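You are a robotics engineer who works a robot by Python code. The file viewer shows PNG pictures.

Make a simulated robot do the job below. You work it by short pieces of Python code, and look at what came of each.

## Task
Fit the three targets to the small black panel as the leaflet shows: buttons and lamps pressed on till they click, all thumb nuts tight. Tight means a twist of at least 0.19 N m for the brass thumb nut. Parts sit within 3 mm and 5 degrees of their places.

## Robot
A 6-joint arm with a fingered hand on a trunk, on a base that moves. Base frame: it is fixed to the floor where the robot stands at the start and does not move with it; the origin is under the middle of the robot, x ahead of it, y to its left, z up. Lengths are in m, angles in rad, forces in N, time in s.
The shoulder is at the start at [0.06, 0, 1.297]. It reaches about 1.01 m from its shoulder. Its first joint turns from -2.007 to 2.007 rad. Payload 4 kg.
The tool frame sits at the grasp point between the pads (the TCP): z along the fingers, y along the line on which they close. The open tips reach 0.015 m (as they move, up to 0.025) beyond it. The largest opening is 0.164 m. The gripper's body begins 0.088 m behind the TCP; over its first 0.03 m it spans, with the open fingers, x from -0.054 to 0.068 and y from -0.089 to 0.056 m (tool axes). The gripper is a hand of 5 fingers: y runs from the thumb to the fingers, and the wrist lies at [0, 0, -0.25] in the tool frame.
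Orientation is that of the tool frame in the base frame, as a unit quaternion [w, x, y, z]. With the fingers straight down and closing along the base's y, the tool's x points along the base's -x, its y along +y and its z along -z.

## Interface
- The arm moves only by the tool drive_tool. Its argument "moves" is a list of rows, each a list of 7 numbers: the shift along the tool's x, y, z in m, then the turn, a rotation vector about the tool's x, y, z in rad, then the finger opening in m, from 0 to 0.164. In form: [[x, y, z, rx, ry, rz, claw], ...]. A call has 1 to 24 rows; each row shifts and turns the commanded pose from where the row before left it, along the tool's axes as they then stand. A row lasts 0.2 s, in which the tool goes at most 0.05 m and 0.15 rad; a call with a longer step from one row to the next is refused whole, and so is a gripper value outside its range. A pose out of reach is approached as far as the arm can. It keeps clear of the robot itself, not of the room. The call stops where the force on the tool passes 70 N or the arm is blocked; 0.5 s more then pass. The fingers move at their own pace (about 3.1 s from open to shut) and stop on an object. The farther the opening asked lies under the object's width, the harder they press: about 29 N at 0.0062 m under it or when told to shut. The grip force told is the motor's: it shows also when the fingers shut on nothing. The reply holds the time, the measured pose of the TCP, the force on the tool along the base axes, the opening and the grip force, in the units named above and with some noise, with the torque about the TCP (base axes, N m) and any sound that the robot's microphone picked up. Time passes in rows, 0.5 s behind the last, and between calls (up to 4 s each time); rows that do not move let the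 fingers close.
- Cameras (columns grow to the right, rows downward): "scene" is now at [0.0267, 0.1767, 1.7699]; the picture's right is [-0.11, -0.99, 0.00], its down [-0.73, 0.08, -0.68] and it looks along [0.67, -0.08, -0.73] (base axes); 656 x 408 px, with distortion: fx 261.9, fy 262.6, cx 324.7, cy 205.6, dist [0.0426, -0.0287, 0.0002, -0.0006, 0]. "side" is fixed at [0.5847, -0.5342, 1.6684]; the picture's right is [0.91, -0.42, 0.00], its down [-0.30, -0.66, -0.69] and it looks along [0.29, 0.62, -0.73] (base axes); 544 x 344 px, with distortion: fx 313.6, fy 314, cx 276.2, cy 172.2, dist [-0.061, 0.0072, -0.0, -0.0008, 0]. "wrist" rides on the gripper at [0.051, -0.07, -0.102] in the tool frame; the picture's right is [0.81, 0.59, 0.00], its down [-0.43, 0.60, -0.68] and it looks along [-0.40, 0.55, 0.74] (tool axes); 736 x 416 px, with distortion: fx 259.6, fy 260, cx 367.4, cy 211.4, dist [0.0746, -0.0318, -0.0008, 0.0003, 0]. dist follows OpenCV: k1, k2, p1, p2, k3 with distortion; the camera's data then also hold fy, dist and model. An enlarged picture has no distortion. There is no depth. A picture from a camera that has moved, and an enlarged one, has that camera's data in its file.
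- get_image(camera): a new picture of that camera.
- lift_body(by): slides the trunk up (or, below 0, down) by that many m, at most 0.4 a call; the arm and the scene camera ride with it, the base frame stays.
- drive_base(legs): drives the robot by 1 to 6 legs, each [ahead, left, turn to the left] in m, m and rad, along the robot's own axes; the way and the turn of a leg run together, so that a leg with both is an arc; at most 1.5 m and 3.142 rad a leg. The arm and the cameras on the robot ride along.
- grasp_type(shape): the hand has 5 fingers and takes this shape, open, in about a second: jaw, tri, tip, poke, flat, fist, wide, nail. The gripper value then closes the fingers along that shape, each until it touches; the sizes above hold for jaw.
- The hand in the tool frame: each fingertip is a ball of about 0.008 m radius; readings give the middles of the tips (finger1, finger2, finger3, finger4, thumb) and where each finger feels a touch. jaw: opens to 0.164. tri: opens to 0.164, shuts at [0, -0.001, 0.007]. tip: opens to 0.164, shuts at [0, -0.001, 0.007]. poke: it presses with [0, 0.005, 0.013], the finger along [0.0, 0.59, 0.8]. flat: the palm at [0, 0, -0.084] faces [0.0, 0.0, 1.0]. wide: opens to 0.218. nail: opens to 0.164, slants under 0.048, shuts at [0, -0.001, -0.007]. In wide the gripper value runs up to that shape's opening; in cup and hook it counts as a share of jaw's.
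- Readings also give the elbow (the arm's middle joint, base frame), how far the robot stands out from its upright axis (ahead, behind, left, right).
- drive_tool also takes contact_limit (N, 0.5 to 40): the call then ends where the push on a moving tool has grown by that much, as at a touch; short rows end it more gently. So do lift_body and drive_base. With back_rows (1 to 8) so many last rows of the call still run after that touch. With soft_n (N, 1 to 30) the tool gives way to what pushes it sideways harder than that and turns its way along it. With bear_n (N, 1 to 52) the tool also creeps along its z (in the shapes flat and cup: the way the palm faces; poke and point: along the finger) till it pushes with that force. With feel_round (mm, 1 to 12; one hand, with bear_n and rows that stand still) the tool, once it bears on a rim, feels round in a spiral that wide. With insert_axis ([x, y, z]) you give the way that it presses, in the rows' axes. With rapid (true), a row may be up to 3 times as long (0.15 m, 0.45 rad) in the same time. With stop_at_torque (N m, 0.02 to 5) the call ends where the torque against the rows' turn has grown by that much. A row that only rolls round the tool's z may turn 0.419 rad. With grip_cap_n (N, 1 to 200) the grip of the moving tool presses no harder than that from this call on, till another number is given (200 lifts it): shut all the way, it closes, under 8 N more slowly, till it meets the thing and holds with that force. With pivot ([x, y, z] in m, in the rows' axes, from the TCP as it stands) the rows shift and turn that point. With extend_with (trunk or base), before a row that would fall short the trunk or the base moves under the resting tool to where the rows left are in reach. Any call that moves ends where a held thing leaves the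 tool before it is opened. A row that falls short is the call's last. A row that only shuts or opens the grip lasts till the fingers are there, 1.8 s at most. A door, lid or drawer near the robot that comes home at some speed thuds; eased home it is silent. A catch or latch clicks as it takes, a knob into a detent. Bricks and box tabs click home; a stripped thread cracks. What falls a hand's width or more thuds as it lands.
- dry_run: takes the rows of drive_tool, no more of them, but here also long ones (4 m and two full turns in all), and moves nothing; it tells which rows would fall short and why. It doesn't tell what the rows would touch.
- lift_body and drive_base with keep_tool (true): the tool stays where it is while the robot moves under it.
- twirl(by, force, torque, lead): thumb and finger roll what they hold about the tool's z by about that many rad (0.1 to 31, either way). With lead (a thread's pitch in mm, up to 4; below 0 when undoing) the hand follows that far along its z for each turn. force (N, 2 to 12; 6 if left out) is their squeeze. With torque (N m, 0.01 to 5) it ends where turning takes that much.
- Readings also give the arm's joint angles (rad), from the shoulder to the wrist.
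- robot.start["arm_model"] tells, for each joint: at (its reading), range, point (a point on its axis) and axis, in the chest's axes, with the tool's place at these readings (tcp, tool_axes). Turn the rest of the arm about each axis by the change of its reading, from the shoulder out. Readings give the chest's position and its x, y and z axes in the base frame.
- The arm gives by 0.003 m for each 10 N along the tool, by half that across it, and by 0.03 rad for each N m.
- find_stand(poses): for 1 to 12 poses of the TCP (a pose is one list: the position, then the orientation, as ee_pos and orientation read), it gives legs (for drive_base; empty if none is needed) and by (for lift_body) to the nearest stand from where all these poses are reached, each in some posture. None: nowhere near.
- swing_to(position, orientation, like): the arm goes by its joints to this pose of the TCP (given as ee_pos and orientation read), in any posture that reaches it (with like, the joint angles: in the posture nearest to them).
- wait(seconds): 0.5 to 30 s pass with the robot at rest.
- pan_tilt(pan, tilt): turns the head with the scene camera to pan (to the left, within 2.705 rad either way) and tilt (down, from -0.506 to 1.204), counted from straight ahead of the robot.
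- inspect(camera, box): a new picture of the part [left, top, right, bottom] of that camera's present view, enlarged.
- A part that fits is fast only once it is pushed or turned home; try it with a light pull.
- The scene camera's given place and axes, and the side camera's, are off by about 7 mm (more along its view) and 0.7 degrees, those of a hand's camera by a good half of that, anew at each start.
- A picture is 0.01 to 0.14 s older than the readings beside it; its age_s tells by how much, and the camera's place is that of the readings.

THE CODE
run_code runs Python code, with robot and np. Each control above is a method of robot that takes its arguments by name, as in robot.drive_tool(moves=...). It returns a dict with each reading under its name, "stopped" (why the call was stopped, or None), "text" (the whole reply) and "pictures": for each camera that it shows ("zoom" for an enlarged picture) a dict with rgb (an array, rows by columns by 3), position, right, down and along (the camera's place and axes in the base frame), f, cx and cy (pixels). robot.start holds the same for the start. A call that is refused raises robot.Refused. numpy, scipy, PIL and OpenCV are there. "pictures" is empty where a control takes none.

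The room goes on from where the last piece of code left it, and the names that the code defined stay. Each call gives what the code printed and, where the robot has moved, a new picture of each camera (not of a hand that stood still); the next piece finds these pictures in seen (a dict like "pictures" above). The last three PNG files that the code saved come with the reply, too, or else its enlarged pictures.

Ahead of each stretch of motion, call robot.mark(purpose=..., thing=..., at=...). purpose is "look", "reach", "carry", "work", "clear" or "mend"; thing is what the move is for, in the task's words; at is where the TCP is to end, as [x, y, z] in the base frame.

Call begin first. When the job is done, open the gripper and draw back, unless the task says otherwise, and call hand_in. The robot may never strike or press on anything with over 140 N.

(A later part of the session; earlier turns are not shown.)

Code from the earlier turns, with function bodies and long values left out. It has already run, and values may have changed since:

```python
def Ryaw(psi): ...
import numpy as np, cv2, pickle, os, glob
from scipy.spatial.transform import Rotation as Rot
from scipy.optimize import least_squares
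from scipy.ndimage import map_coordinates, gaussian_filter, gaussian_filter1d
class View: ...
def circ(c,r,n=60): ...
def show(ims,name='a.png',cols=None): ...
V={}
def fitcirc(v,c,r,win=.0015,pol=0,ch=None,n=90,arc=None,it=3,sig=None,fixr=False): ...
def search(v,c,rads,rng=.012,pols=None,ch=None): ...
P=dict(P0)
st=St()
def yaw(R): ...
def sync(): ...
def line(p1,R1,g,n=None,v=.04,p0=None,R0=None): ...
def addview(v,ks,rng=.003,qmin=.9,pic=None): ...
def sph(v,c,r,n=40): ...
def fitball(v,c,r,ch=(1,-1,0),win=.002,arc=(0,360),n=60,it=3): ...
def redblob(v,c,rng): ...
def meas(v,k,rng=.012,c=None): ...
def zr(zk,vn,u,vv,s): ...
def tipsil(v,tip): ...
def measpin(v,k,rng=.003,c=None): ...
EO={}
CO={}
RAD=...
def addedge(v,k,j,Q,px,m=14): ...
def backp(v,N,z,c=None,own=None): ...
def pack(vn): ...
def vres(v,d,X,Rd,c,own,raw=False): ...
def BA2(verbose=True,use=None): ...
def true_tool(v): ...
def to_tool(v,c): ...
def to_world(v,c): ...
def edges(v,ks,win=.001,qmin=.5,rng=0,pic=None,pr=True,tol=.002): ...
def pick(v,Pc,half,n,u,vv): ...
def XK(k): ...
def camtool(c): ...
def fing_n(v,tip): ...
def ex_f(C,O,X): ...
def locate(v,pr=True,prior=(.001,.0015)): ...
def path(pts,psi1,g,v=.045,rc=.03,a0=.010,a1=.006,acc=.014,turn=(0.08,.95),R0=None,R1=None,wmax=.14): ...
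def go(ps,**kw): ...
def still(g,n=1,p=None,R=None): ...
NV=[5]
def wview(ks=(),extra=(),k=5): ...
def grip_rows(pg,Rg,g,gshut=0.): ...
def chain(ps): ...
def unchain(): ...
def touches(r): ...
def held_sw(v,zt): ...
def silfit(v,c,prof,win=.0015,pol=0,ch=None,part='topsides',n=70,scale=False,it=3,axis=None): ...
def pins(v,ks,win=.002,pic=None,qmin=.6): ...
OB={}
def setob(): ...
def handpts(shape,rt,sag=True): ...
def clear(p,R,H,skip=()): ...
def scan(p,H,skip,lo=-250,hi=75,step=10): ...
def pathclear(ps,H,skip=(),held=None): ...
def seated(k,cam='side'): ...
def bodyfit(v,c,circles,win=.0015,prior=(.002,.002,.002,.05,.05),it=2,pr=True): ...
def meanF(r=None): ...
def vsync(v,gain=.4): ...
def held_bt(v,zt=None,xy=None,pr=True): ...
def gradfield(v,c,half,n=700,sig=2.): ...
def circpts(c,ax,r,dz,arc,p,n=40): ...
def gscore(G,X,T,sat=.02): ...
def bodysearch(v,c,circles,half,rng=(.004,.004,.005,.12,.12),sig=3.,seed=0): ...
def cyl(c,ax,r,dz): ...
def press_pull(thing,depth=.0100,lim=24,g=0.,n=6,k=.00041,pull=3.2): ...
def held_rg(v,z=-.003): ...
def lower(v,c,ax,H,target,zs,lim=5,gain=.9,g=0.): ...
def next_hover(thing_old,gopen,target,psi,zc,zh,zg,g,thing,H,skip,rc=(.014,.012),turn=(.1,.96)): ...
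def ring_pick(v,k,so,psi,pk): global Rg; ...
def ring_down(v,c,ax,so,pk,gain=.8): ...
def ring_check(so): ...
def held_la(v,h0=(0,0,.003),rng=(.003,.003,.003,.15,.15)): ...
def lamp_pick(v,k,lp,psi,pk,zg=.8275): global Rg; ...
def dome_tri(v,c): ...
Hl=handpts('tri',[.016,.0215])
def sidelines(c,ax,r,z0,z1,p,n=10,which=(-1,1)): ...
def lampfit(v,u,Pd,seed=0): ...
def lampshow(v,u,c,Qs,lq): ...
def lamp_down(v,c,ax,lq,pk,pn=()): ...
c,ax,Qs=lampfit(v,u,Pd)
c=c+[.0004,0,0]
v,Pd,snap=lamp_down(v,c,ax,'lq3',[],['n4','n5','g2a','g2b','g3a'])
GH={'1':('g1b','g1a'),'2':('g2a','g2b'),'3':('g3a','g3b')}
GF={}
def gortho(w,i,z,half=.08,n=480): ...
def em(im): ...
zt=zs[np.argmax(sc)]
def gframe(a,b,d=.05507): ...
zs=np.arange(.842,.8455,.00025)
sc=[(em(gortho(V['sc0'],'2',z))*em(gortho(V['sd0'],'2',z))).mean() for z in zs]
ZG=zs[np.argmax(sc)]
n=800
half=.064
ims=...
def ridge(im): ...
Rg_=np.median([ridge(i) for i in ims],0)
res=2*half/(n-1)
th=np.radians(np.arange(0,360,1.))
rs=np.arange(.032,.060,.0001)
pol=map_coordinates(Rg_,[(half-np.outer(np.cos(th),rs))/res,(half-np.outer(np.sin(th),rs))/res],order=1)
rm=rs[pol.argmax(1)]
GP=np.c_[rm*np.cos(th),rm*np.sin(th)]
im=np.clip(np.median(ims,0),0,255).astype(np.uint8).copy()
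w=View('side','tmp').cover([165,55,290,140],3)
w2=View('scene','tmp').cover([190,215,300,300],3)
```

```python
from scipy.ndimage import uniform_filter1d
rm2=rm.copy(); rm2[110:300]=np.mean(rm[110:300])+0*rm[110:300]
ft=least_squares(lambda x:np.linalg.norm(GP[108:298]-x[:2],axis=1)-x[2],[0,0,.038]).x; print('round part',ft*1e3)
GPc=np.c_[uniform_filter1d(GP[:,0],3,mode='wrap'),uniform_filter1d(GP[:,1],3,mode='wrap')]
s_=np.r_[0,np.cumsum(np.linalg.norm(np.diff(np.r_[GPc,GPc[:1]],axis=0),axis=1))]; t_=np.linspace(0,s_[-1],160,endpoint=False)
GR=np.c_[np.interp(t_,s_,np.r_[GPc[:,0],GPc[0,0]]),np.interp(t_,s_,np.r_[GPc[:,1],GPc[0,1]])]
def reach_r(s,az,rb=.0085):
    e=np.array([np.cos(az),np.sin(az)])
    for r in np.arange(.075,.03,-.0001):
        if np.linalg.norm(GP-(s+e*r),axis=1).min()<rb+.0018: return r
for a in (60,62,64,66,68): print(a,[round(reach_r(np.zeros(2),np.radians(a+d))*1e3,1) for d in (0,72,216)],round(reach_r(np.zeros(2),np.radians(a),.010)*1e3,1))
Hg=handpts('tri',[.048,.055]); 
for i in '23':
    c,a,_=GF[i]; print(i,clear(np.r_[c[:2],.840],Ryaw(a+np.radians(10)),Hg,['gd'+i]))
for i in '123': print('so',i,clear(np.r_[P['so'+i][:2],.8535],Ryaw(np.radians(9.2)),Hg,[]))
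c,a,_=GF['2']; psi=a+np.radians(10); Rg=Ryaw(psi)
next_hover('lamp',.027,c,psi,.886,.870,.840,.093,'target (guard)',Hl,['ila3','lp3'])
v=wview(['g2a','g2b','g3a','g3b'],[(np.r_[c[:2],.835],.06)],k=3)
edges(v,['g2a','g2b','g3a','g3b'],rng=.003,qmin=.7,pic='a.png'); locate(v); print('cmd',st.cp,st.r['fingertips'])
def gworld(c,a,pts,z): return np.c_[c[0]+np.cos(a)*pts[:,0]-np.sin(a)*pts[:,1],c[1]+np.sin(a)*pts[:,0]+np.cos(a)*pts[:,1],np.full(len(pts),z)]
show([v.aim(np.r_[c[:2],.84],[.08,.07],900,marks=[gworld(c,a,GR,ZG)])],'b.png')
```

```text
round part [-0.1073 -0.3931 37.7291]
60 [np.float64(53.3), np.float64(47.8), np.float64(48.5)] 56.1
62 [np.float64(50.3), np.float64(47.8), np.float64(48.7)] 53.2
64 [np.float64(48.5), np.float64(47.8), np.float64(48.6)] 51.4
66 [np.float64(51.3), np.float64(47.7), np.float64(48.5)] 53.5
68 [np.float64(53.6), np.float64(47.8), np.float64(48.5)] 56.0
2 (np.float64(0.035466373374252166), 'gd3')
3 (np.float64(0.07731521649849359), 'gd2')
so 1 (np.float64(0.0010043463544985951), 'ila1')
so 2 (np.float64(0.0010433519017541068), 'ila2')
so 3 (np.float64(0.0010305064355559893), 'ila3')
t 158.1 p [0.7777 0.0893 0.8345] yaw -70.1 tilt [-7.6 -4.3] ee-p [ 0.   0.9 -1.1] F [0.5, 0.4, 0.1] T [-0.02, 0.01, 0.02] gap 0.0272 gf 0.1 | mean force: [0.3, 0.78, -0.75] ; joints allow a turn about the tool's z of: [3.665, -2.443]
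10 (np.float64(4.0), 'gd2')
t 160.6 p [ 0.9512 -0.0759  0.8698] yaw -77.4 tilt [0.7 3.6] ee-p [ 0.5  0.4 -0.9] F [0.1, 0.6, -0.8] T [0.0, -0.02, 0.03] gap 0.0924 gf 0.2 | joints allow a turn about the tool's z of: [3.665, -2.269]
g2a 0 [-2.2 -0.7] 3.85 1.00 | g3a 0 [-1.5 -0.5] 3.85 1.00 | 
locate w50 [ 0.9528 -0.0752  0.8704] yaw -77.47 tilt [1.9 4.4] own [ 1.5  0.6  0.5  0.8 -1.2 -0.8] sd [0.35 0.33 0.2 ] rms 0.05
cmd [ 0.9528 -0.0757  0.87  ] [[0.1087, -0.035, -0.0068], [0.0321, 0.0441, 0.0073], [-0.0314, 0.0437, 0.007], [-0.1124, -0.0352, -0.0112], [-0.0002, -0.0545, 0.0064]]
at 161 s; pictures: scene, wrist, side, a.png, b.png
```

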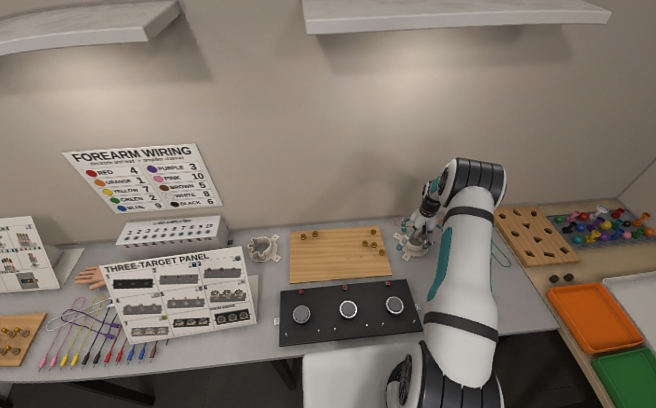

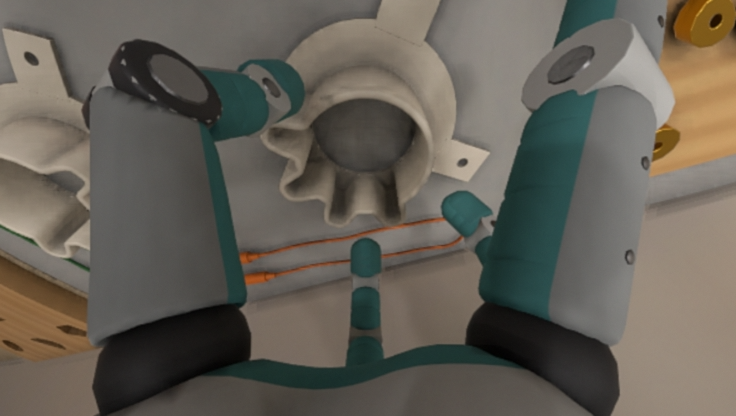

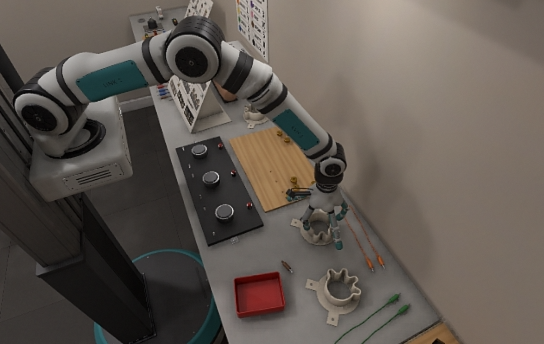

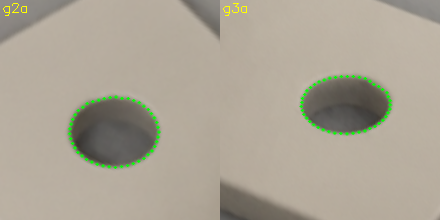

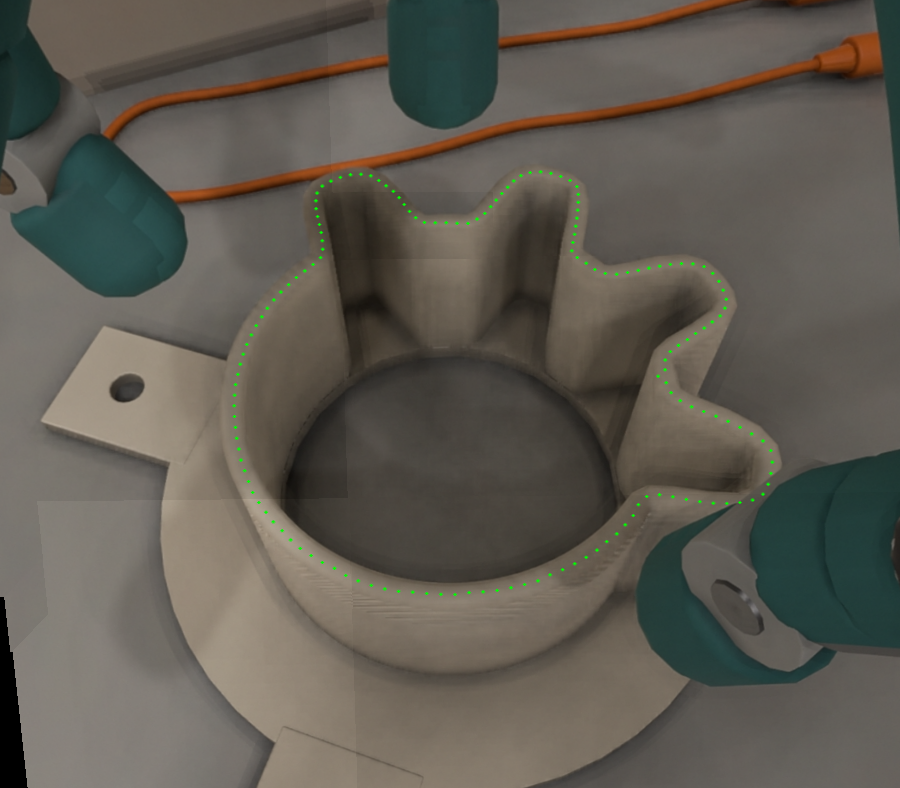

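```python
vsync(v); pg=np.r_[c[:2],.840]
robot.mark(purpose='reach',thing='target (guard)',at=pg.tolist())
r=go(grip_rows(pg,Rg,.100),grip_cap_n=22); print(r['fingertips'])
lib13=r'''
GHOLE=np.array([[-.05507,.05507,0],[-.05507,-.05507,0]]); GHT=ZG-.8029
def gpose(x): return x[:3],Rot.from_rotvec([x[3],x[4],0]).as_matrix()@Rot.from_euler('z',x[5]).as_matrix()
def gpts(x,pts): c,R=gpose(x); return c+np.asarray(pts)@R.T
GR3=np.c_[GR,np.full(len(GR),GHT)]
_t=np.roll(GR,-1,0)-np.roll(GR,1,0); _t/=np.linalg.norm(_t,axis=1)[:,None]; GN3=np.c_[_t[:,1],-_t[:,0],np.zeros(len(GR))]
def guardshow(ws,x,name='b.png',half=(.095,.075),n=620,extra=()):
    mk=[gpts(x,GR3)]+[gpts(x,circ(h,.0038,16)) for h in GHOLE]+[gpts(x,circ([0,0,0],.0612,70))]+list(extra)
    show([w.aim(x[:3]+[0,0,.012],half,n,marks=mk,gain=1.2) for w in ws],name)
def guardfit(ws,x0,rng=.003,prior=(.003,.003,.003,.03,.03,.04),pr=True):
    """pose of a guard from its ear holes, plate edge and bright rim in several views"""
    x=np.array(x0,float); x0=x.copy()
    for it in range(3):
        obs=[]
        for w in ws:
            p,R=w.pose()
            for hi,h in enumerate(GHOLE):
                c=gpts(x,h)
                if not w.sample(circ(c,.006,8))[1].all(): continue
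                c2=search(w,c,[.0038],rng if it==0 else .001,[1]); f=fitcirc(w,c2,.0038,.0009,1)
                if f is None or f['q']<.6 or abs(f['r']-.00383)>.0003: continue
                ins=w.sample(circ(f['c'],.003,12))[0].mean(); o=w.sample(circ(f['c'],.0052,16))[0]; out=np.median(o,0)
                if out.mean()-ins<18 or out[0]<out[2]+3: continue
                obs.append(('h',w,hi,f['n'],.3*f['px']+.0001))
            # rim ridge
            X=gpts(x,GR3); N=GN3@gpose(x)[1].T; px=np.linalg.norm(X[0]-p)/w.tiles[0]['f']; win=(rng if it==0 else .0012)+.003; stp=.00015; rs=np.arange(-win,win,stp)
            if w.cam!='wrist':
                o,ok=w.samplen_g(w.norm((X[:,None]+N[:,None]*rs[None,:,None]).reshape(-1,3)),len(X)); L=np.log(o.mean(2)+10)
                k=int(.0028/stp); Ls=gaussian_filter1d(L,4,axis=1); S_=np.minimum(Ls[:,k:-k]-Ls[:,:-2*k],Ls[:,k:-k]-Ls[:,2*k:]); S2=2*Ls[:,k:-k]-Ls[:,:-2*k]-Ls[:,2*k:]
                j=S2.argmax(1); I=np.arange(len(X)); col=o[I,j+k]; ok&=(S_[I,j]>.06)&(col[:,0]>col[:,2]+6)&(j>0)&(j<S2.shape[1]-1)
                if ok.sum()>25: obs.append(('r',w,np.nonzero(ok)[0],w.norm((X+N*rs[j+k][:,None])[ok]),.0004*np.sqrt(ok.sum()/10)))
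            # plate edge
            a=np.radians(np.r_[np.arange(-118,119,4.),np.arange(153,208,4.)]); E=np.c_[np.cos(a),np.sin(a),0*a]; X=gpts(x,E*GPR); N=E@gpose(x)[1].T
            vis=((p-X)*N).sum(1)>-.0*np.linalg.norm(p-X,axis=1); vis&=((p-X)[:,:2]@(p-x[:3])[:2]>0)&(N[:,:2]@((p-x[:3])[:2]/np.linalg.norm((p-x[:3])[:2]))>-.1)
            win=(rng if it==0 else .0012); stp=min(px/2,.0001); rs=np.arange(-win,win,stp)
            o,ok=w.samplen_g(w.norm((X[:,None]+N[:,None]*rs[None,:,None]).reshape(-1,3)),len(X)); g=-gaussian_filter1d(np.log(o.mean(2)+10),max(.7*px/stp,1),axis=1,order=1,mode='nearest')*max(px/stp,1)
            j=g.argmax(1); I=np.arange(len(X)); col=o[I,np.maximum(j-int(3*px/stp)-2,0)]; ok&=(g[I,j]>.025)&(j>1)&(j<len(rs)-2)&(col[:,0]>col[:,2]+6)&(N[:,:2]@((p-x[:3])[:2]/np.linalg.norm((p-x[:3])[:2]))>.15)
            if ok.sum()>8 and w.cam=='wrist': obs.append(('p',w,None,w.norm((X+N*rs[j][:,None])[ok]),.00015*np.sqrt(ok.sum()/5)))
        def res(x):
            c,Rm=gpose(x); o=[(x-x0)/np.array(prior)]
            for t,w,i,n,s in obs:
                if t=='h': X=gpts(x,GHOLE[i]); o.append((w.norm(X)[0]-n)*np.linalg.norm(X-w.p0)/np.sqrt(1+n@n)/s); continue
                p,R=w.pose(); d=np.c_[n,np.ones(len(n))]@R.T@Rm; pl=(p-c)@Rm; z=GHT if t=='r' else 0; q=pl+d*((z-pl[2])/d[:,2])[:,None]
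                e=((q-GR3[i])*GN3[i]).sum(1) if t=='r' else np.linalg.norm(q[:,:2],axis=1)-GPR
                o.append(.0005*np.tanh(e/.0005)/s if it else e/s)
            return np.concatenate(o)
        s=least_squares(res,x,x_scale=[.001]*3+[.02]*3,loss='soft_l1'); x=s.x
    sd=np.sqrt(np.diag(np.linalg.inv(s.jac.T@s.jac)))
    if pr: print('guard',x[:3],'tilt',np.degrees(x[3:5]).round(2),'yaw %.2f'%np.degrees(x[5]),'sd',(sd[:3]*1e3).round(2),np.degrees(sd[3:]).round(2),[(t,w.cam,i if t=='h' else len(n)) for t,w,i,n,_ in obs],'cost %.1f'%s.cost)
    return x
def gviews(c,r=.085): return [View('side','tmp').coverP(np.r_[c[:2],c[2]+.015],r),View('scene','tmp').coverP(np.r_[c[:2],c[2]+.015],r)]
'''
exec(lib13)
f=fitcirc(v,np.r_[c[:2],.8029],.061,.002,-1,arc=[(-110,-45),(5,25)],fixr=False); print(f['c']-c,f['r'],f['q']); GPR=float(np.median(np.linalg.norm((f['Q']-c)[:,:2],axis=1))); print(GPR)
vg=wview(['g2a','g2b','g3a'],[(np.r_[c[:2],.82],.065)],k=3); edges(vg,['g3a'],rng=.003,qmin=.7); locate(vg)
us=gviews(c); xg=guardfit(us,[*c,0,0,a]); print('before',c,np.degrees(a)); guardshow([vg]+us,xg)
```

```text
t 163.8 p [ 0.9532 -0.0762  0.8394] yaw -77.9 tilt [0.1 3.1] ee-p [-0.4  0.3 -0.8] F [-0.2, 0.1, 0.9] T [-0.01, 0.0, -0.02] gap 0.0752 gf 22.0 | mean force: [0.09, 0.11, 0.19] ; touch: [-, [0.0234, 0.0334, 0.0065], [-0.023, 0.0321, 0.0061], -, [0.0003, -0.0396, 0.0062]] ; joints allow a turn about the tool's z of: [3.665, -2.269]
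[[0.0976, -0.032, 0.0005], [0.0275, 0.037, 0.0059], [-0.026, 0.0353, 0.0058], [-0.094, -0.0307, 0.0025], [0.0, -0.0438, 0.0059]]
[ 0.0001 -0.     -0.    ] 0.06103021697215609 0.8777777777777778
0.06091710938785108

no features
guard [ 0.9532 -0.0752  0.8042] tilt [-0.32  0.09] yaw -88.35 sd [0.2  0.21 0.32] [0.27 0.24 0.19] [('h', 'side', 1), ('r', 'side', 64), ('h', 'scene', 0), ('h', 'scene', 1), ('r', 'scene', 39)] cost 6.1
before [ 0.9528 -0.0757  0.8029] -87.76877681159652
at 164 s; pictures: scene, wrist, side, b.png
```

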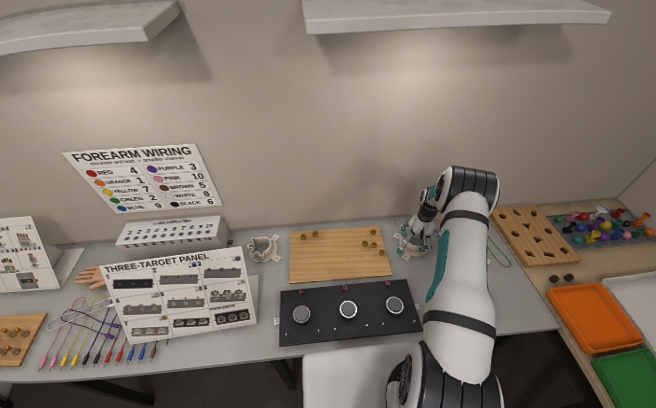

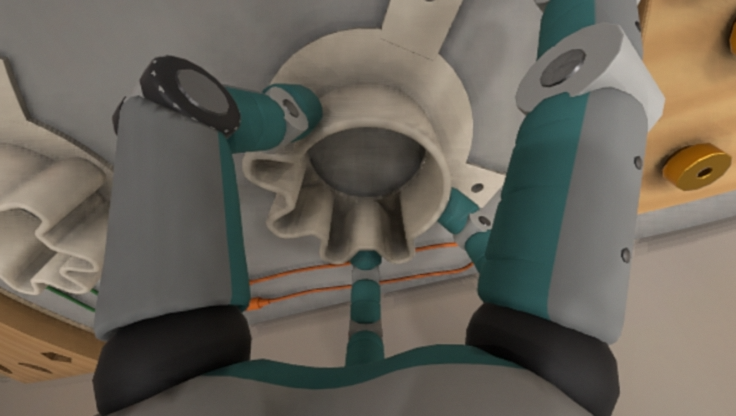

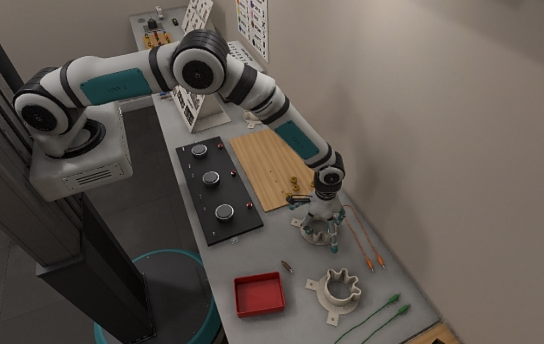

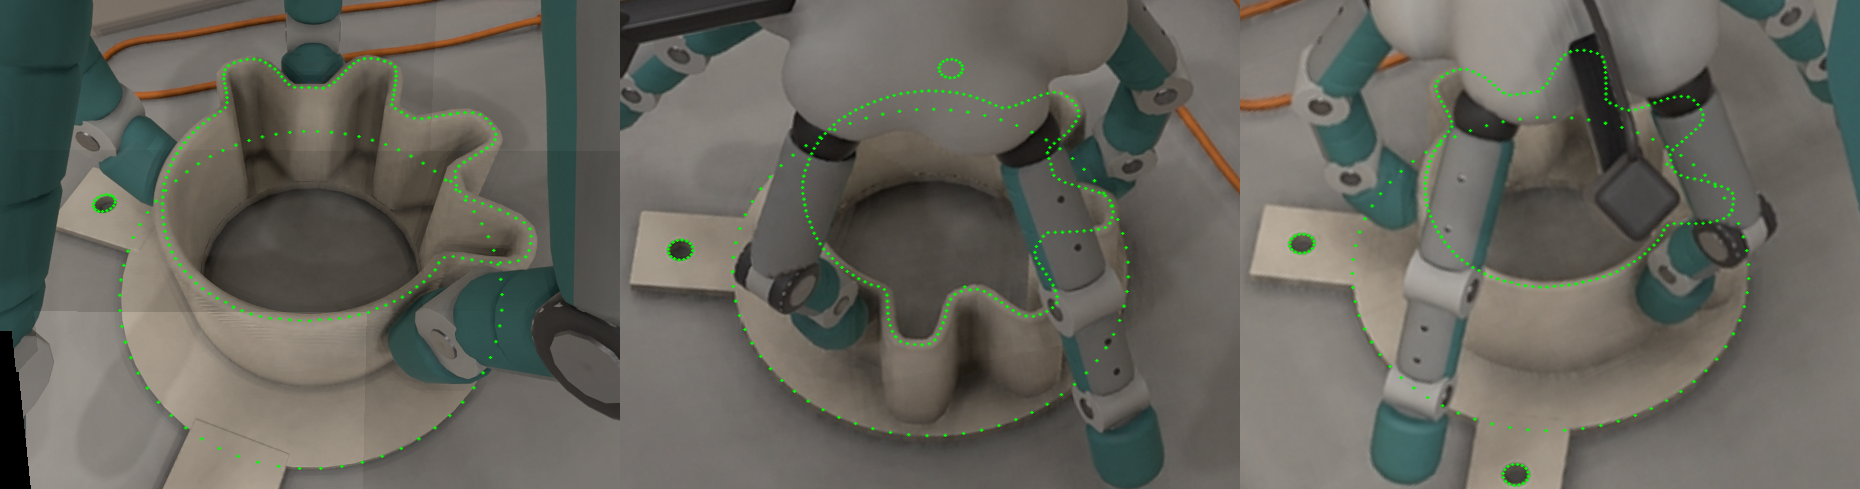

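```python
def scene_loc(w):
    NV[0]+=1; w.name='s%d'%NV[0]; V[w.name]=w
    w.cover([270,215,425,350])
    ks=[k for k in ['n1','n2','n3','n4','n5','n6','st1','st2','st3','st4','st5','st6'] if k in OB]+[k for i in GH if 'gd'+i in OB for k in GH[i]]
    edges(w,ks,rng=.0025,qmin=.85,pr=False)
    for i in '123':
        m=meas(w,'la1',.002,c=P['il'+i])
        if m is not None and m['q']>.9 and abs(m['r'][0]-.0059)<.0003 and np.linalg.norm(m['c']-P['il'+i])<.003: CO[w.name,'il'+i]=dict(n=m['n'],sig=.0004)
    d=pack(w.name); s=least_squares(lambda o:np.r_[vres(w,d,P,RAD,None,o),o/np.repeat((.001,.001),3)],w.own,x_scale=.001,method='lm'); w.own=s.x
    print('scene loc',[k for k,_,_ in d['E']]+[k for k,_ in d['C']],(w.own*1e3).round(1),'rms %.2f'%(1e3*np.sqrt((vres(w,d,P,RAD,None,None,True)**2).mean())))
    return w
for i in '123': P['il'+i]=np.r_[P['lq'+i][:2],.8324]
def gviews(c,r=.085): 
    return [View('side','tmp').coverP(np.r_[c[:2],c[2]+.015],r),scene_loc(View('scene','tmp').coverP(np.r_[c[:2],c[2]+.015],r))]
PA=np.radians(-.82)
HG=[[r*np.cos(t),r*np.sin(t),.036,.005] for t in np.arange(0,6.3,.25) for r in (.04,.06,.088)]
def guard_carry(i,so,xg,vg,zc=.905):
    global Rg
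    pt,Rt=true_tool(vg); rel=yaw(Rt)-xg[5]; hc=(xg[:3]-pt)@Rt; psi=PA+rel; psi+=2*np.pi*np.round((st.psi+(PA-xg[5])-psi)/(2*np.pi)); Rg=Ryaw(psi); OB.pop('gd'+i,None)
    hv=np.r_[P[so][:2],.840]-Rg@hc; print('psi',np.degrees(psi),'hc',hc,hv)
    robot.mark(purpose='carry',thing='target (guard)',at=[*hv[:2],hv[2]-.023])
    ps=path([[*st.cp[:2],zc],[*hv[:2],zc],hv],psi,0.,rc=[.016,.012],turn=(.14,.90),a0=.007,a1=.005,acc=.011,v=.042)
    n=so[2]; print(len(ps),pathclear([p for p in ps if p[0][2]>.893],Hg,[],held=HG),pathclear(ps,Hg,[]))
    r=go(ps); return hc,rel
hc,rel=guard_carry('2','so3',xg,vg)
x0=np.r_[st.p+st.R@hc,0,0,yaw(st.R)-rel]
v=wview(['st5','st6','st4','st3','il2','il3','ib2'],[(x0[:3]+[0,0,.02],.065)],k=3)
us=gviews(x0[:3]); xg=guardfit(us,x0); print('target',P['so3'],np.degrees(PA))
STUD={'so1':('st1','st2'),'so2':('st3','st4'),'so3':('st5','st6')}
print('holes-studs',[(gpts(xg,h)-P[k])*1e3 for h,k in zip(GHOLE,STUD['so3'])])
guardshow([v]+us,xg,extra=[(np.array([P[k] for k in STUD['so3']]),(255,0,0))])
```

```text
psi 9.592961691946838 hc [0.0009 0.0002 0.0352] [0.6928 0.0926 0.8752]
16 (np.float64(14.4), 'ibt3') (np.float64(21.7), 'ila3')
t 167.3 p [0.6922 0.0936 0.8757] yaw 9.3 tilt [-2.2 -0.5] ee-p [ 0.5 -0.1  0.5] F [1.3, -0.3, 1.3] T [0.07, 0.12, -0.04] gap 0.0745 gf 21.8 | touch: [-, [0.0224, 0.0334, 0.0053], [-0.0244, 0.0328, 0.0065], -, [-0.0006, -0.0394, 0.0058]] ; joints allow a turn about the tool's z of: [5.411, -1.222]
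scene loc ['n1', 'n2', 'n3', 'n4', 'n5', 'n6', 'st1', 'st2', 'st3', 'st4', 'g1b', 'g1a', 'il1', 'il2'] [ 0.2  0.5  0.2 -0.1  0.3 -0.1] rms 0.12
guard [0.6931 0.0939 0.8326] tilt [-0.47  0.72] yaw -1.52 sd [0.24 0.44 0.29] [0.57 0.33 0.23] [('h', 'side', 1), ('r', 'side', 69), ('h', 'scene', 0), ('r', 'scene', 72)] cost 7.6
target [0.6919 0.0927 0.8251] -0.82
holes-studs [array([1.9141, 1.9525, 3.7767]), array([0.5176, 1.8661, 4.7095])]
at 167 s; pictures: scene, wrist, side, b.png
```

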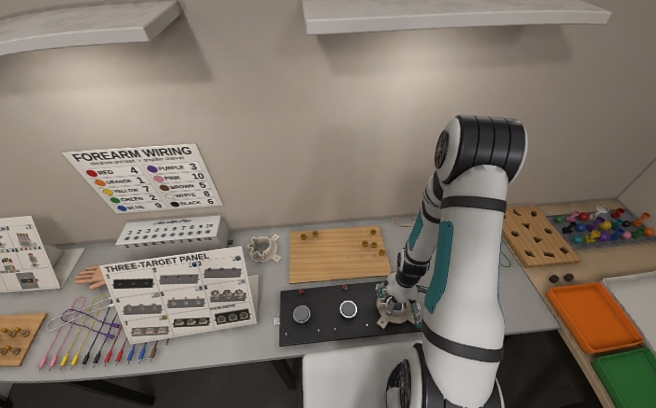

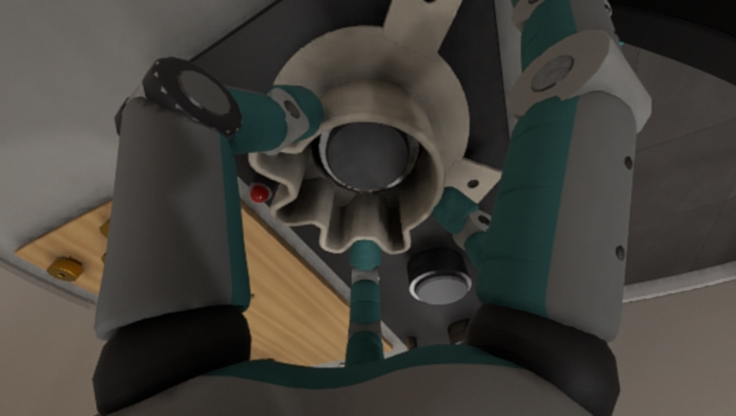

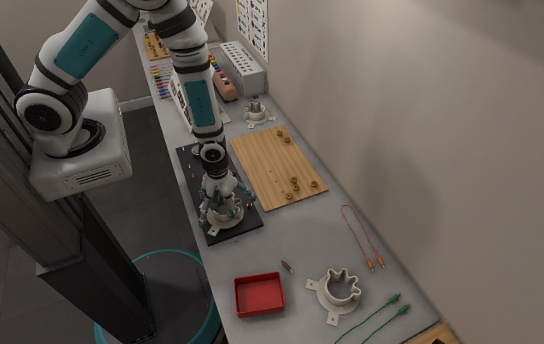

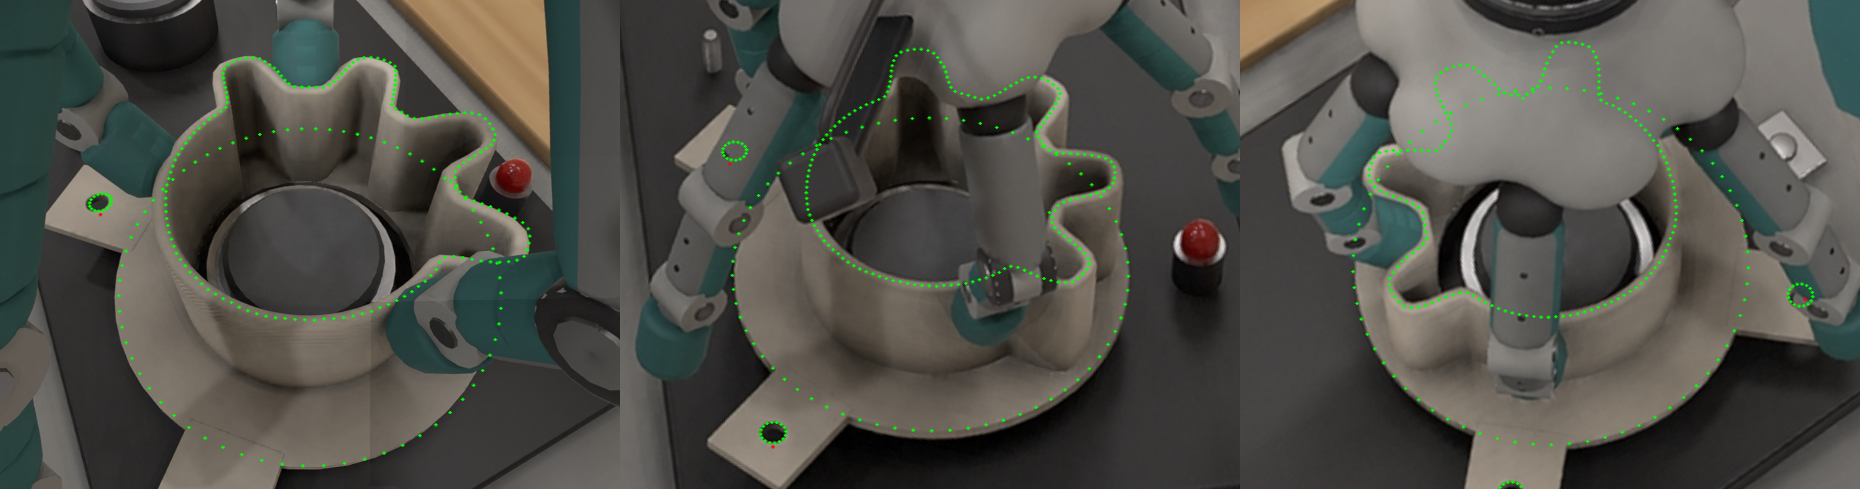

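```python
def lamps(w,ks,qmin=.55):
    for k in ks:
        if not w.sample(P[k])[1][0]: continue
        m=meas(w,'la1',.002,c=P[k])
        if m is not None and m['q']>qmin and abs(m['r'][0]-.0061)<.0003 and np.linalg.norm(m['c']-P[k])<.003: CO[w.name,k]=dict(n=m['n'],sig=.0003); print(k,(m['c']-P[k])*1e3)
v.coverP(gpts(xg,GHOLE[0]),.008,6); v.coverP(P['ib2'],.03,5)
lamps(v,['il3','il2']); edges(v,['ib2','ib3'],win=.002,qmin=.4,pic='a.png'); locate(v)
xg=guardfit([v]+us,xg,rng=.0015); print('holes-studs',[(gpts(xg,h)-P[k])*1e3 for h,k in zip(GHOLE,STUD['so3'])])
show([w.aim(gpts(xg,GHOLE[j]),.012,400,marks=[gpts(xg,circ(GHOLE[j],.0038,16)),(circ(P[STUD['so3'][j]],.002,16),(255,0,0))],gain=1.6) for w,j in [(v,0),(us[1],0),(us[0],1)]],'b.png')
```

```text
il3 [-1.0724  0.6675 -0.6216]
ib3 0 [-0.2  0.9] 24.04 0.42 | 
locate w52 [0.6927 0.0926 0.8751] yaw 9.34 tilt [-1.5 -1.1] own [ 0.4 -0.9 -0.6 -0.5 -0.7  0. ] sd [0.28 0.39 0.54] rms 0.55
guard [0.6923 0.0929 0.8324] tilt [-1.45  1.58] yaw -1.84 sd [0.11 0.14 0.3 ] [0.19 0.26 0.17] [('h', 'wrist', 0), ('p', 'wrist', 26), ('h', 'side', 1), ('r', 'side', 71), ('h', 'scene', 0), ('r', 'scene', 70)] cost 19.7
holes-studs [array([1.4169, 1.2627, 3.3679]), array([-0.5602,  1.2271,  6.2554])]
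at 167 s; pictures: a.png, b.png
```

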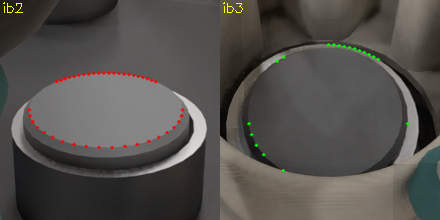

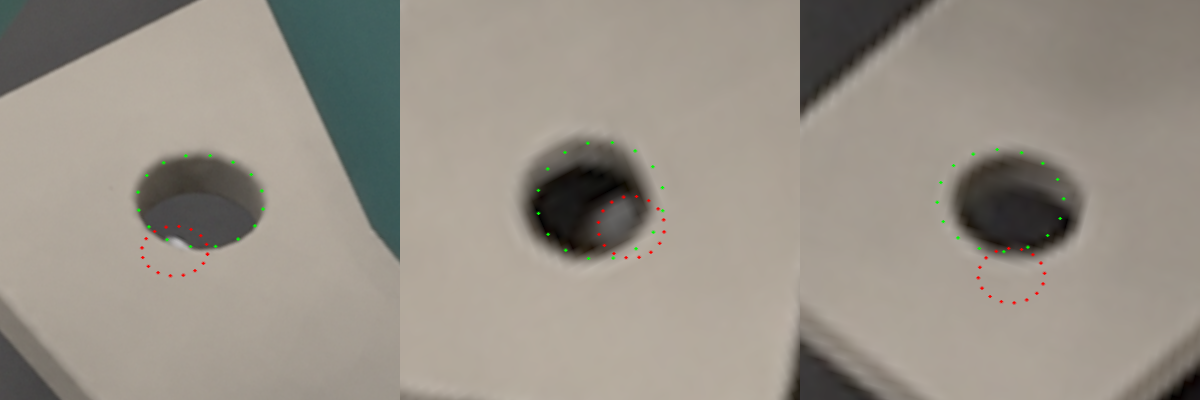

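```python
EO.pop((v.name,'ib3',0),None); v.own[:]=0; locate(v)
xg=guardfit(us,x0,pr=False); xg=guardfit(us,xg,rng=.0015)
def guard_down(v,xg,so,lim=4,gain=1.,first=.0003):
    off=np.array([gpts(xg,h)-P[k] for h,k in zip(GHOLE,STUD[so])]); print('holes-studs',(off*1e3).round(1).tolist())
    vsync(v); da=PA-xg[5]; Rz=Rot.from_euler('z',da).as_matrix(); hm=gpts(xg,GHOLE.mean(0)); sm=np.mean([P[k] for k in STUD[so]],0)
    pn=sm+Rz@(st.cp-hm); d=np.r_[(pn-st.cp)[:2],0]*gain; Rn=Rz@st.cR; drop=xg[2]-.8168; print('shift',d*1e3,'turn',np.degrees(da),'drop',drop)
    p0=st.cp+d; zs=np.r_[-first,0] if first>0 else np.r_[-first]
    zs=np.r_[zs,np.arange(zs[-1]+.002,drop+.0005,.003),drop+.002,drop+.004]
    return go([(p0-[0,0,z],Rn,0.) for z in zs],contact_limit=lim)
robot.mark(purpose='carry',thing='target (guard)',at=[*P['so3'][:2],.860])
r=guard_down(v,xg,'so3')
x0=np.r_[P['so3'][:2],xg[2]+st.p[2]-true_tool(v)[0][2],0,0,PA]
v=wview(['il3'],[(x0[:3]+[0,0,.02],.065)],k=3); lamps(v,['il3']); locate(v)
us=gviews(x0[:3]); xg=guardfit(us,x0); print('holes-studs',[(gpts(xg,h)-P[k])*1e3 for h,k in zip(GHOLE,STUD['so3'])])
guardshow([v]+us,xg,extra=[(np.array([P[k] for k in STUD['so3']]),(255,0,0))])
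```

```text
locate w52 [0.6932 0.093  0.8762] yaw 9.32 tilt [-1.7 -0.6] own [ 0.9 -0.6  0.5 -0.1 -0.4 -0.3] sd [0.68 0.5  0.77] rms 0.07
guard [0.6932 0.0937 0.8325] tilt [-0.77  0.75] yaw -1.61 sd [0.24 0.45 0.29] [0.58 0.34 0.23] [('h', 'side', 1), ('r', 'side', 86), ('h', 'scene', 0), ('r', 'scene', 71)] cost 5.9
holes-studs [[2.1, 1.8, 3.3], [0.5, 1.8, 4.9]]
shift [-1.2813 -1.0469  0.    ] turn 0.7931918794140095 drop 0.01566988036862005
t 169.7 p [0.691  0.0906 0.8606] yaw 10.4 tilt [ 2.7 -2.1] ee-p [ 1.4  0.7 -0.5] F [-0.4, 0.6, 1.1] T [0.05, 0.01, 0.05] gap 0.0746 gf 21.9 | touch: [-, [0.023, 0.0336, 0.006], [-0.0237, 0.0333, 0.0063], -, [-0.0005, -0.0384, 0.0065]] ; joints allow a turn about the tool's z of: [6.283, -3.665] ; stopped in row 9: the force on the tool changed by as much as was asked; the commanded pose now lies on the row's line, as far along as the tool got
il3 [-0.6241 -0.5244 -0.9426]
locate w54 [0.6916 0.0911 0.8614] yaw 10.37 tilt [ 3.  -1.8] own [ 0.6  0.5  0.8  0.3 -0.4  0. ] sd [0.7  0.51 0.73] rms 0.07
scene loc ['n1', 'n2', 'n3', 'n4', 'n5', 'n6', 'st1', 'st2', 'st3', 'st4', 'g1b', 'g1a', 'il1', 'il2'] [ 0.   0.5  0.3 -0.1  0.2 -0.2] rms 0.11
guard [0.6926 0.0926 0.8169] tilt [-0.05  0.05] yaw -0.88 sd [0.35 0.55 0.34] [0.61 0.45 0.32] [('h', 'side', 1), ('r', 'side', 79), ('r', 'scene', 70)] cost 4.9
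holes-studs [array([  0.7796,   0.1081, -12.2113]), array([  0.6211,  -0.0081, -12.1088])]
at 170 s; pictures: scene, wrist, side, b.png
```

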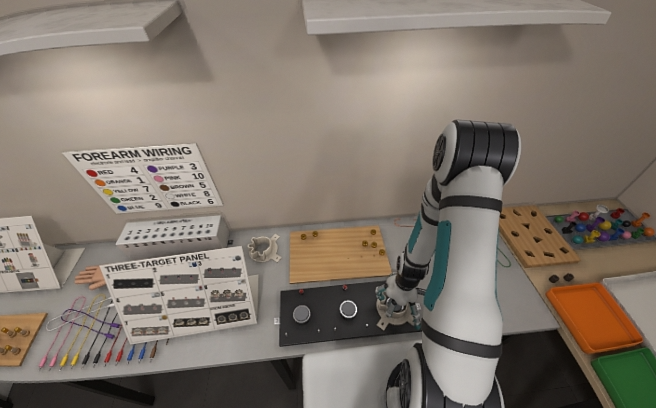

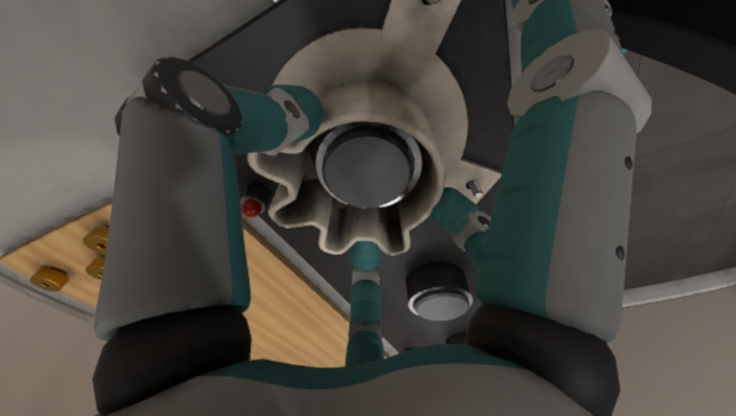

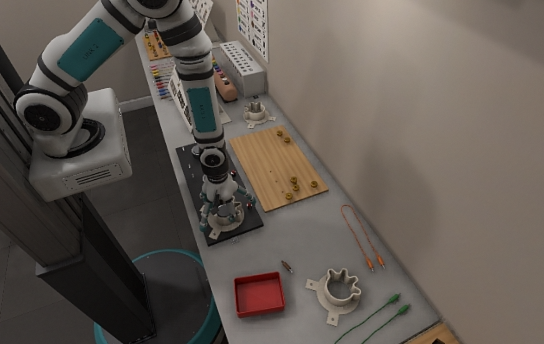

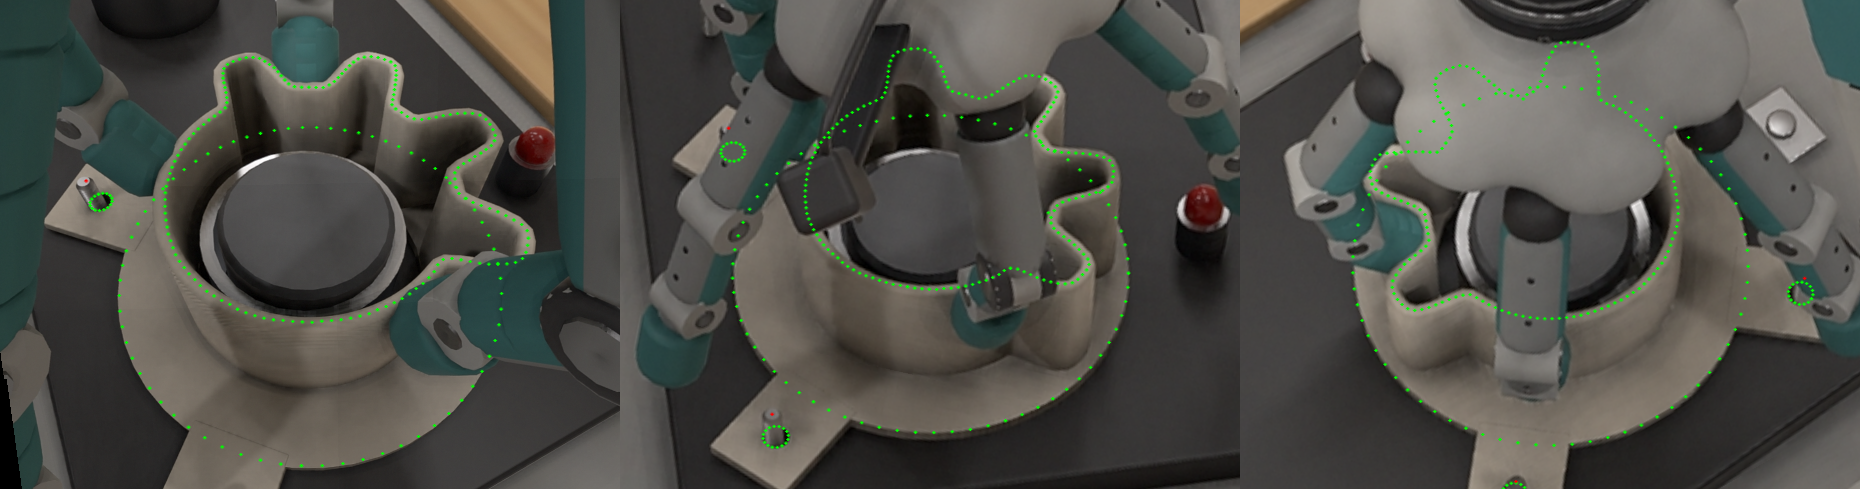

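```python
def addguard(name,c,a,z0):
    OB[name]=(*c[:2],.0396,z0+GHT)
    for j,t in enumerate(np.radians([-44.5,-1.5,41,87])):
        for r_,rr in [(.049,.0078),(.042,.010)]: OB['%s_l%d_%d'%(name,j,r_*1e3)]=(c[0]+r_*np.cos(a+t),c[1]+r_*np.sin(a+t),rr,z0+GHT)
def gkeys(name): return [k for k in OB if k.startswith(name)]
addguard('igd3',P['so3'],PA,.8169)
vsync(v); c,a,_=GF['3']; psi=a+np.radians(10); Rg=Ryaw(psi)
next_hover('target (guard)',.100,c,psi,.902,.870,.836,.100,'target (guard)',handpts('tri',[.058],sag=False),gkeys('igd3')+['gd3'],rc=(.012,.012))
v=wview(['g3a','g3b'],[(np.r_[c[:2],.83],.06)],k=3)
edges(v,['g3a','g3b'],rng=.003,qmin=.7,pic='a.png'); locate(v); print('cmd',st.cp,st.r['fingertips'])
show([v.aim(np.r_[c[:2],.84],[.08,.07],700,marks=[gworld(c,a,GR,ZG)])],'b.png')
```

```text
t 171.9 p [0.6932 0.0916 0.8614] yaw 10.4 tilt [ 3.6 -0.5] ee-p [-2.7 -0.1 -0.7] F [0.0, -0.6, 0.4] T [0.01, 0.01, -0.01] gap 0.0991 gf 0.1 | mean force: [0.05, -0.08, 0.3] ; joints allow a turn about the tool's z of: [6.283, -3.665]
14 (np.float64(23.1), 'irg3')
t 175.7 p [ 0.8966 -0.2831  0.8683] yaw 12.4 tilt [-2.2  0.7] ee-p [-1.4  0.8  1.1] F [0.8, -0.3, -0.3] T [-0.03, 0.03, 0.02] gap 0.0991 gf 0.1 | joints allow a turn about the tool's z of: [5.411, -0.349]
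g3a 0 [-0.1 -1.2] 3.86 1.00 | 
locate w56 [ 0.8968 -0.2824  0.8688] yaw 12.40 tilt [-2.1  1.1] own [ 0.1  0.7  0.5  0.4 -0.  -0.1] sd [0.34 0.64 0.81] rms 0.04
cmd [ 0.8955 -0.2837  0.87  ] [[0.1133, -0.0369, -0.0103], [0.0329, 0.047, 0.0059], [-0.034, 0.047, 0.0072], [-0.111, -0.0363, -0.0099], [0.0001, -0.058, 0.0058]]
at 176 s; pictures: scene, wrist, side, a.png, b.png
```

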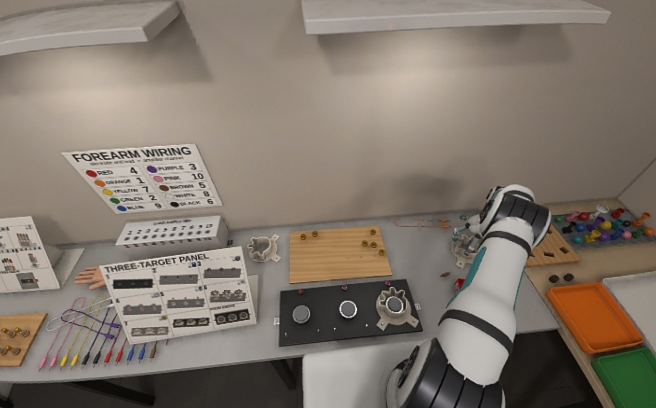

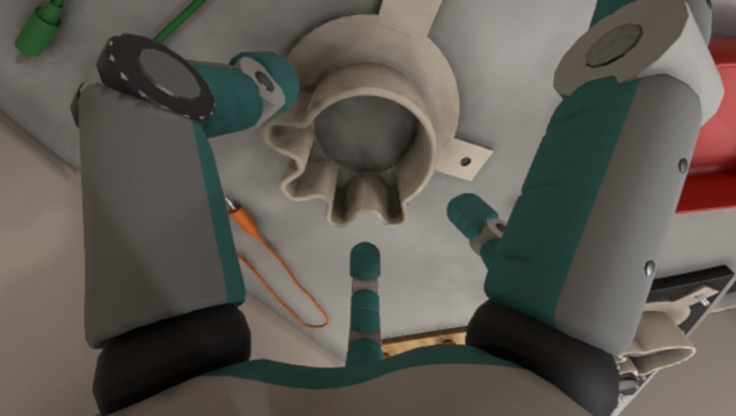

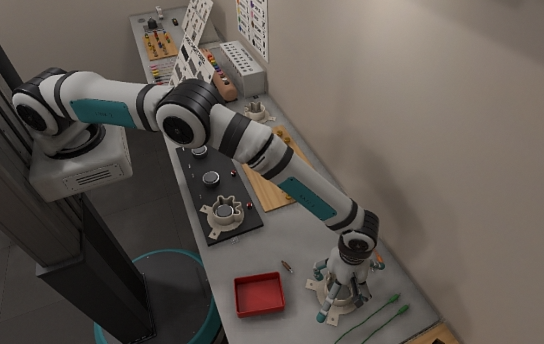

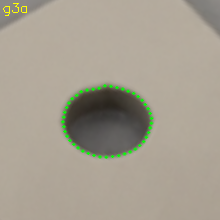

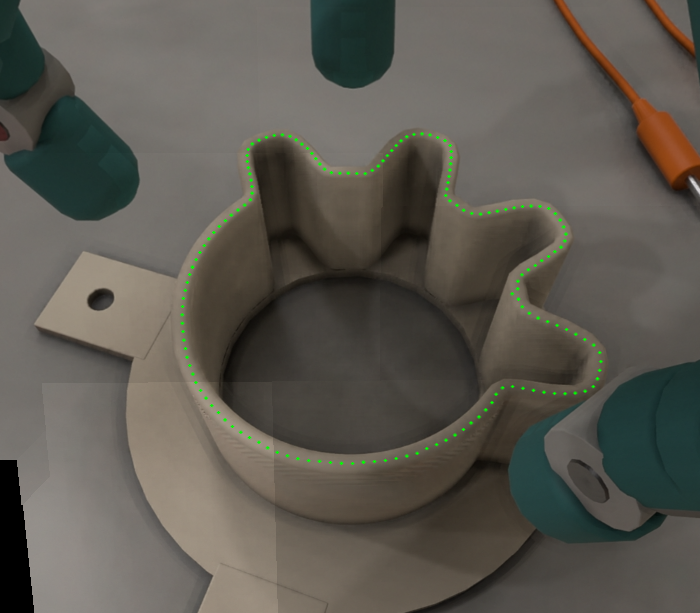

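```python
def guard_carry(i,so,xg,vg,zc=.915,zh=.845):
    global Rg
    pt,Rt=true_tool(vg); rel=yaw(Rt)-xg[5]; hc=(xg[:3]-pt)@Rt; psi=PA+rel; psi+=2*np.pi*np.round((st.psi+(PA-xg[5])-psi)/(2*np.pi)); Rg=Ryaw(psi); OB.pop('gd'+i,None)
    hv=np.r_[P[so][:2],zh]-Rg@hc; print('psi',np.degrees(psi),'hc',hc,hv)
    robot.mark(purpose='carry',thing='target (guard)',at=[*hv[:2],hv[2]-(zh-.817)])
    ps=path([[*st.cp[:2],zc],[*hv[:2],zc],hv],psi,0.,rc=[.02,.014],turn=(.14,.90),a0=.005,a1=.005,acc=.009,v=.042)
    HG=[[r*np.cos(t),r*np.sin(t),hc[2]-.001,.005] for t in np.arange(0,6.3,.25) for r in (.04,.06,.088)]
    print(len(ps),pathclear([p for p in ps if p[0][2]>zc-.012],Hg,[],held=HG),pathclear(ps,Hg,[]))
    r=go(ps); return hc,rel
vsync(v); pg=np.r_[c[:2],.8365]
robot.mark(purpose='reach',thing='target (guard)',at=pg.tolist())
r=go(grip_rows(pg,Rg,.100),grip_cap_n=22)
vg=wview(['g3a'],[(np.r_[c[:2],.82],.05)],k=3)
us=[View('side','tmp').coverP(c+[0,0,.015],.085)]; xg=guardfit(us,[*c,0,0,a],prior=(.003,.003,.0004,.005,.005,.04)); print('before',c,np.degrees(a))
hc,rel=guard_carry('3','so2',xg,vg)
x0=np.r_[st.p+st.R@hc,0,0,yaw(st.R)-rel]
v=wview(['il2','il1'],[(x0[:3]+[0,0,.02],.065)],k=3); lamps(v,['il2','il1']); locate(v)
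us=gviews(x0[:3]); guardshow([v]+us,x0,'a.png'); xg=guardfit(us,x0); print('expected',x0,'target',P['so2'],np.degrees(PA))
print('holes-studs',[(gpts(xg,h)-P[k])*1e3 for h,k in zip(GHOLE,STUD['so2'])])
guardshow([v]+us,xg,extra=[(np.array([P[k] for k in STUD['so2']]),(255,0,0))])
```

```text
t 178.2 p [ 0.8947 -0.2851  0.836 ] yaw 12.4 tilt [-2.6 -0.8] ee-p [-1.1  1.  -0.8] F [-0.1, -0.5, 0.3] T [0.01, 0.0, 0.01] gap 0.074 gf 22.2 | mean force: [-0.17, 0.17, 0.01] ; touch: [-, [0.0227, 0.0314, 0.0064], [-0.0236, 0.0322, 0.0066], -, [-0.0002, -0.0389, 0.006]] ; joints allow a turn about the tool's z of: [5.411, -0.349]
guard [ 0.8955 -0.2838  0.8029] tilt [-0.12 -0.23] yaw 2.26 sd [0.3  0.29 0.4 ] [0.27 0.36 0.25] [('h', 'side', 0), ('h', 'side', 1), ('r', 'side', 35)] cost 3.1
before [ 0.8955 -0.2837  0.8029] 2.184204908385446
psi 9.303287415478925 hc [-0.0011  0.0011  0.0331] [0.6933 0.2564 0.8781]
21 (np.float64(19.3), 'igd3_l3_49') (np.float64(24.7), 'ila2')
t 183.6 p [0.6936 0.2551 0.8762] yaw 9.1 tilt [1.6 1.1] ee-p [-1.   0.3  0.6] F [0.6, -0.3, -0.3] T [0.01, -0.02, 0.02] gap 0.0739 gf 22.1 | touch: [-, [0.0238, 0.0321, 0.0059], [-0.0243, 0.0335, 0.0065], -, [-0.0002, -0.0383, 0.0063]] ; joints allow a turn about the tool's z of: [5.411, -2.269]
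il2 [ 0.149  -0.0964  0.0665]
locate w58 [0.6935 0.2552 0.8762] yaw 9.05 tilt [1.6 1.1] own [-0.1  0.1 -0.1  0.   0.1  0. ] sd [0.68 0.51 0.76] rms 0.01
scene loc ['n1', 'n2', 'n5', 'st1', 'st2', 'st5', 'g1b', 'g1a', 'il1', 'il3'] [ 0.3  0.2  0.2 -0.   0.4  0.1] rms 0.12
guard [0.694  0.2558 0.8443] tilt [-0.12 -0.49] yaw -1.13 sd [0.22 0.33 0.28] [0.38 0.31 0.21] [('h', 'side', 1), ('r', 'side', 110), ('h', 'scene', 0), ('r', 'scene', 42)] cost 4.4
expected [ 0.6946  0.2564  0.8431  0.      0.     -0.0187] target [0.6942 0.2576 0.8251] -0.82
holes-studs [array([ 0.1065, -1.6378, 14.6632]), array([-0.4811, -1.6499, 14.8688])]
at 184 s; pictures: scene, wrist, side, a.png, b.png
```

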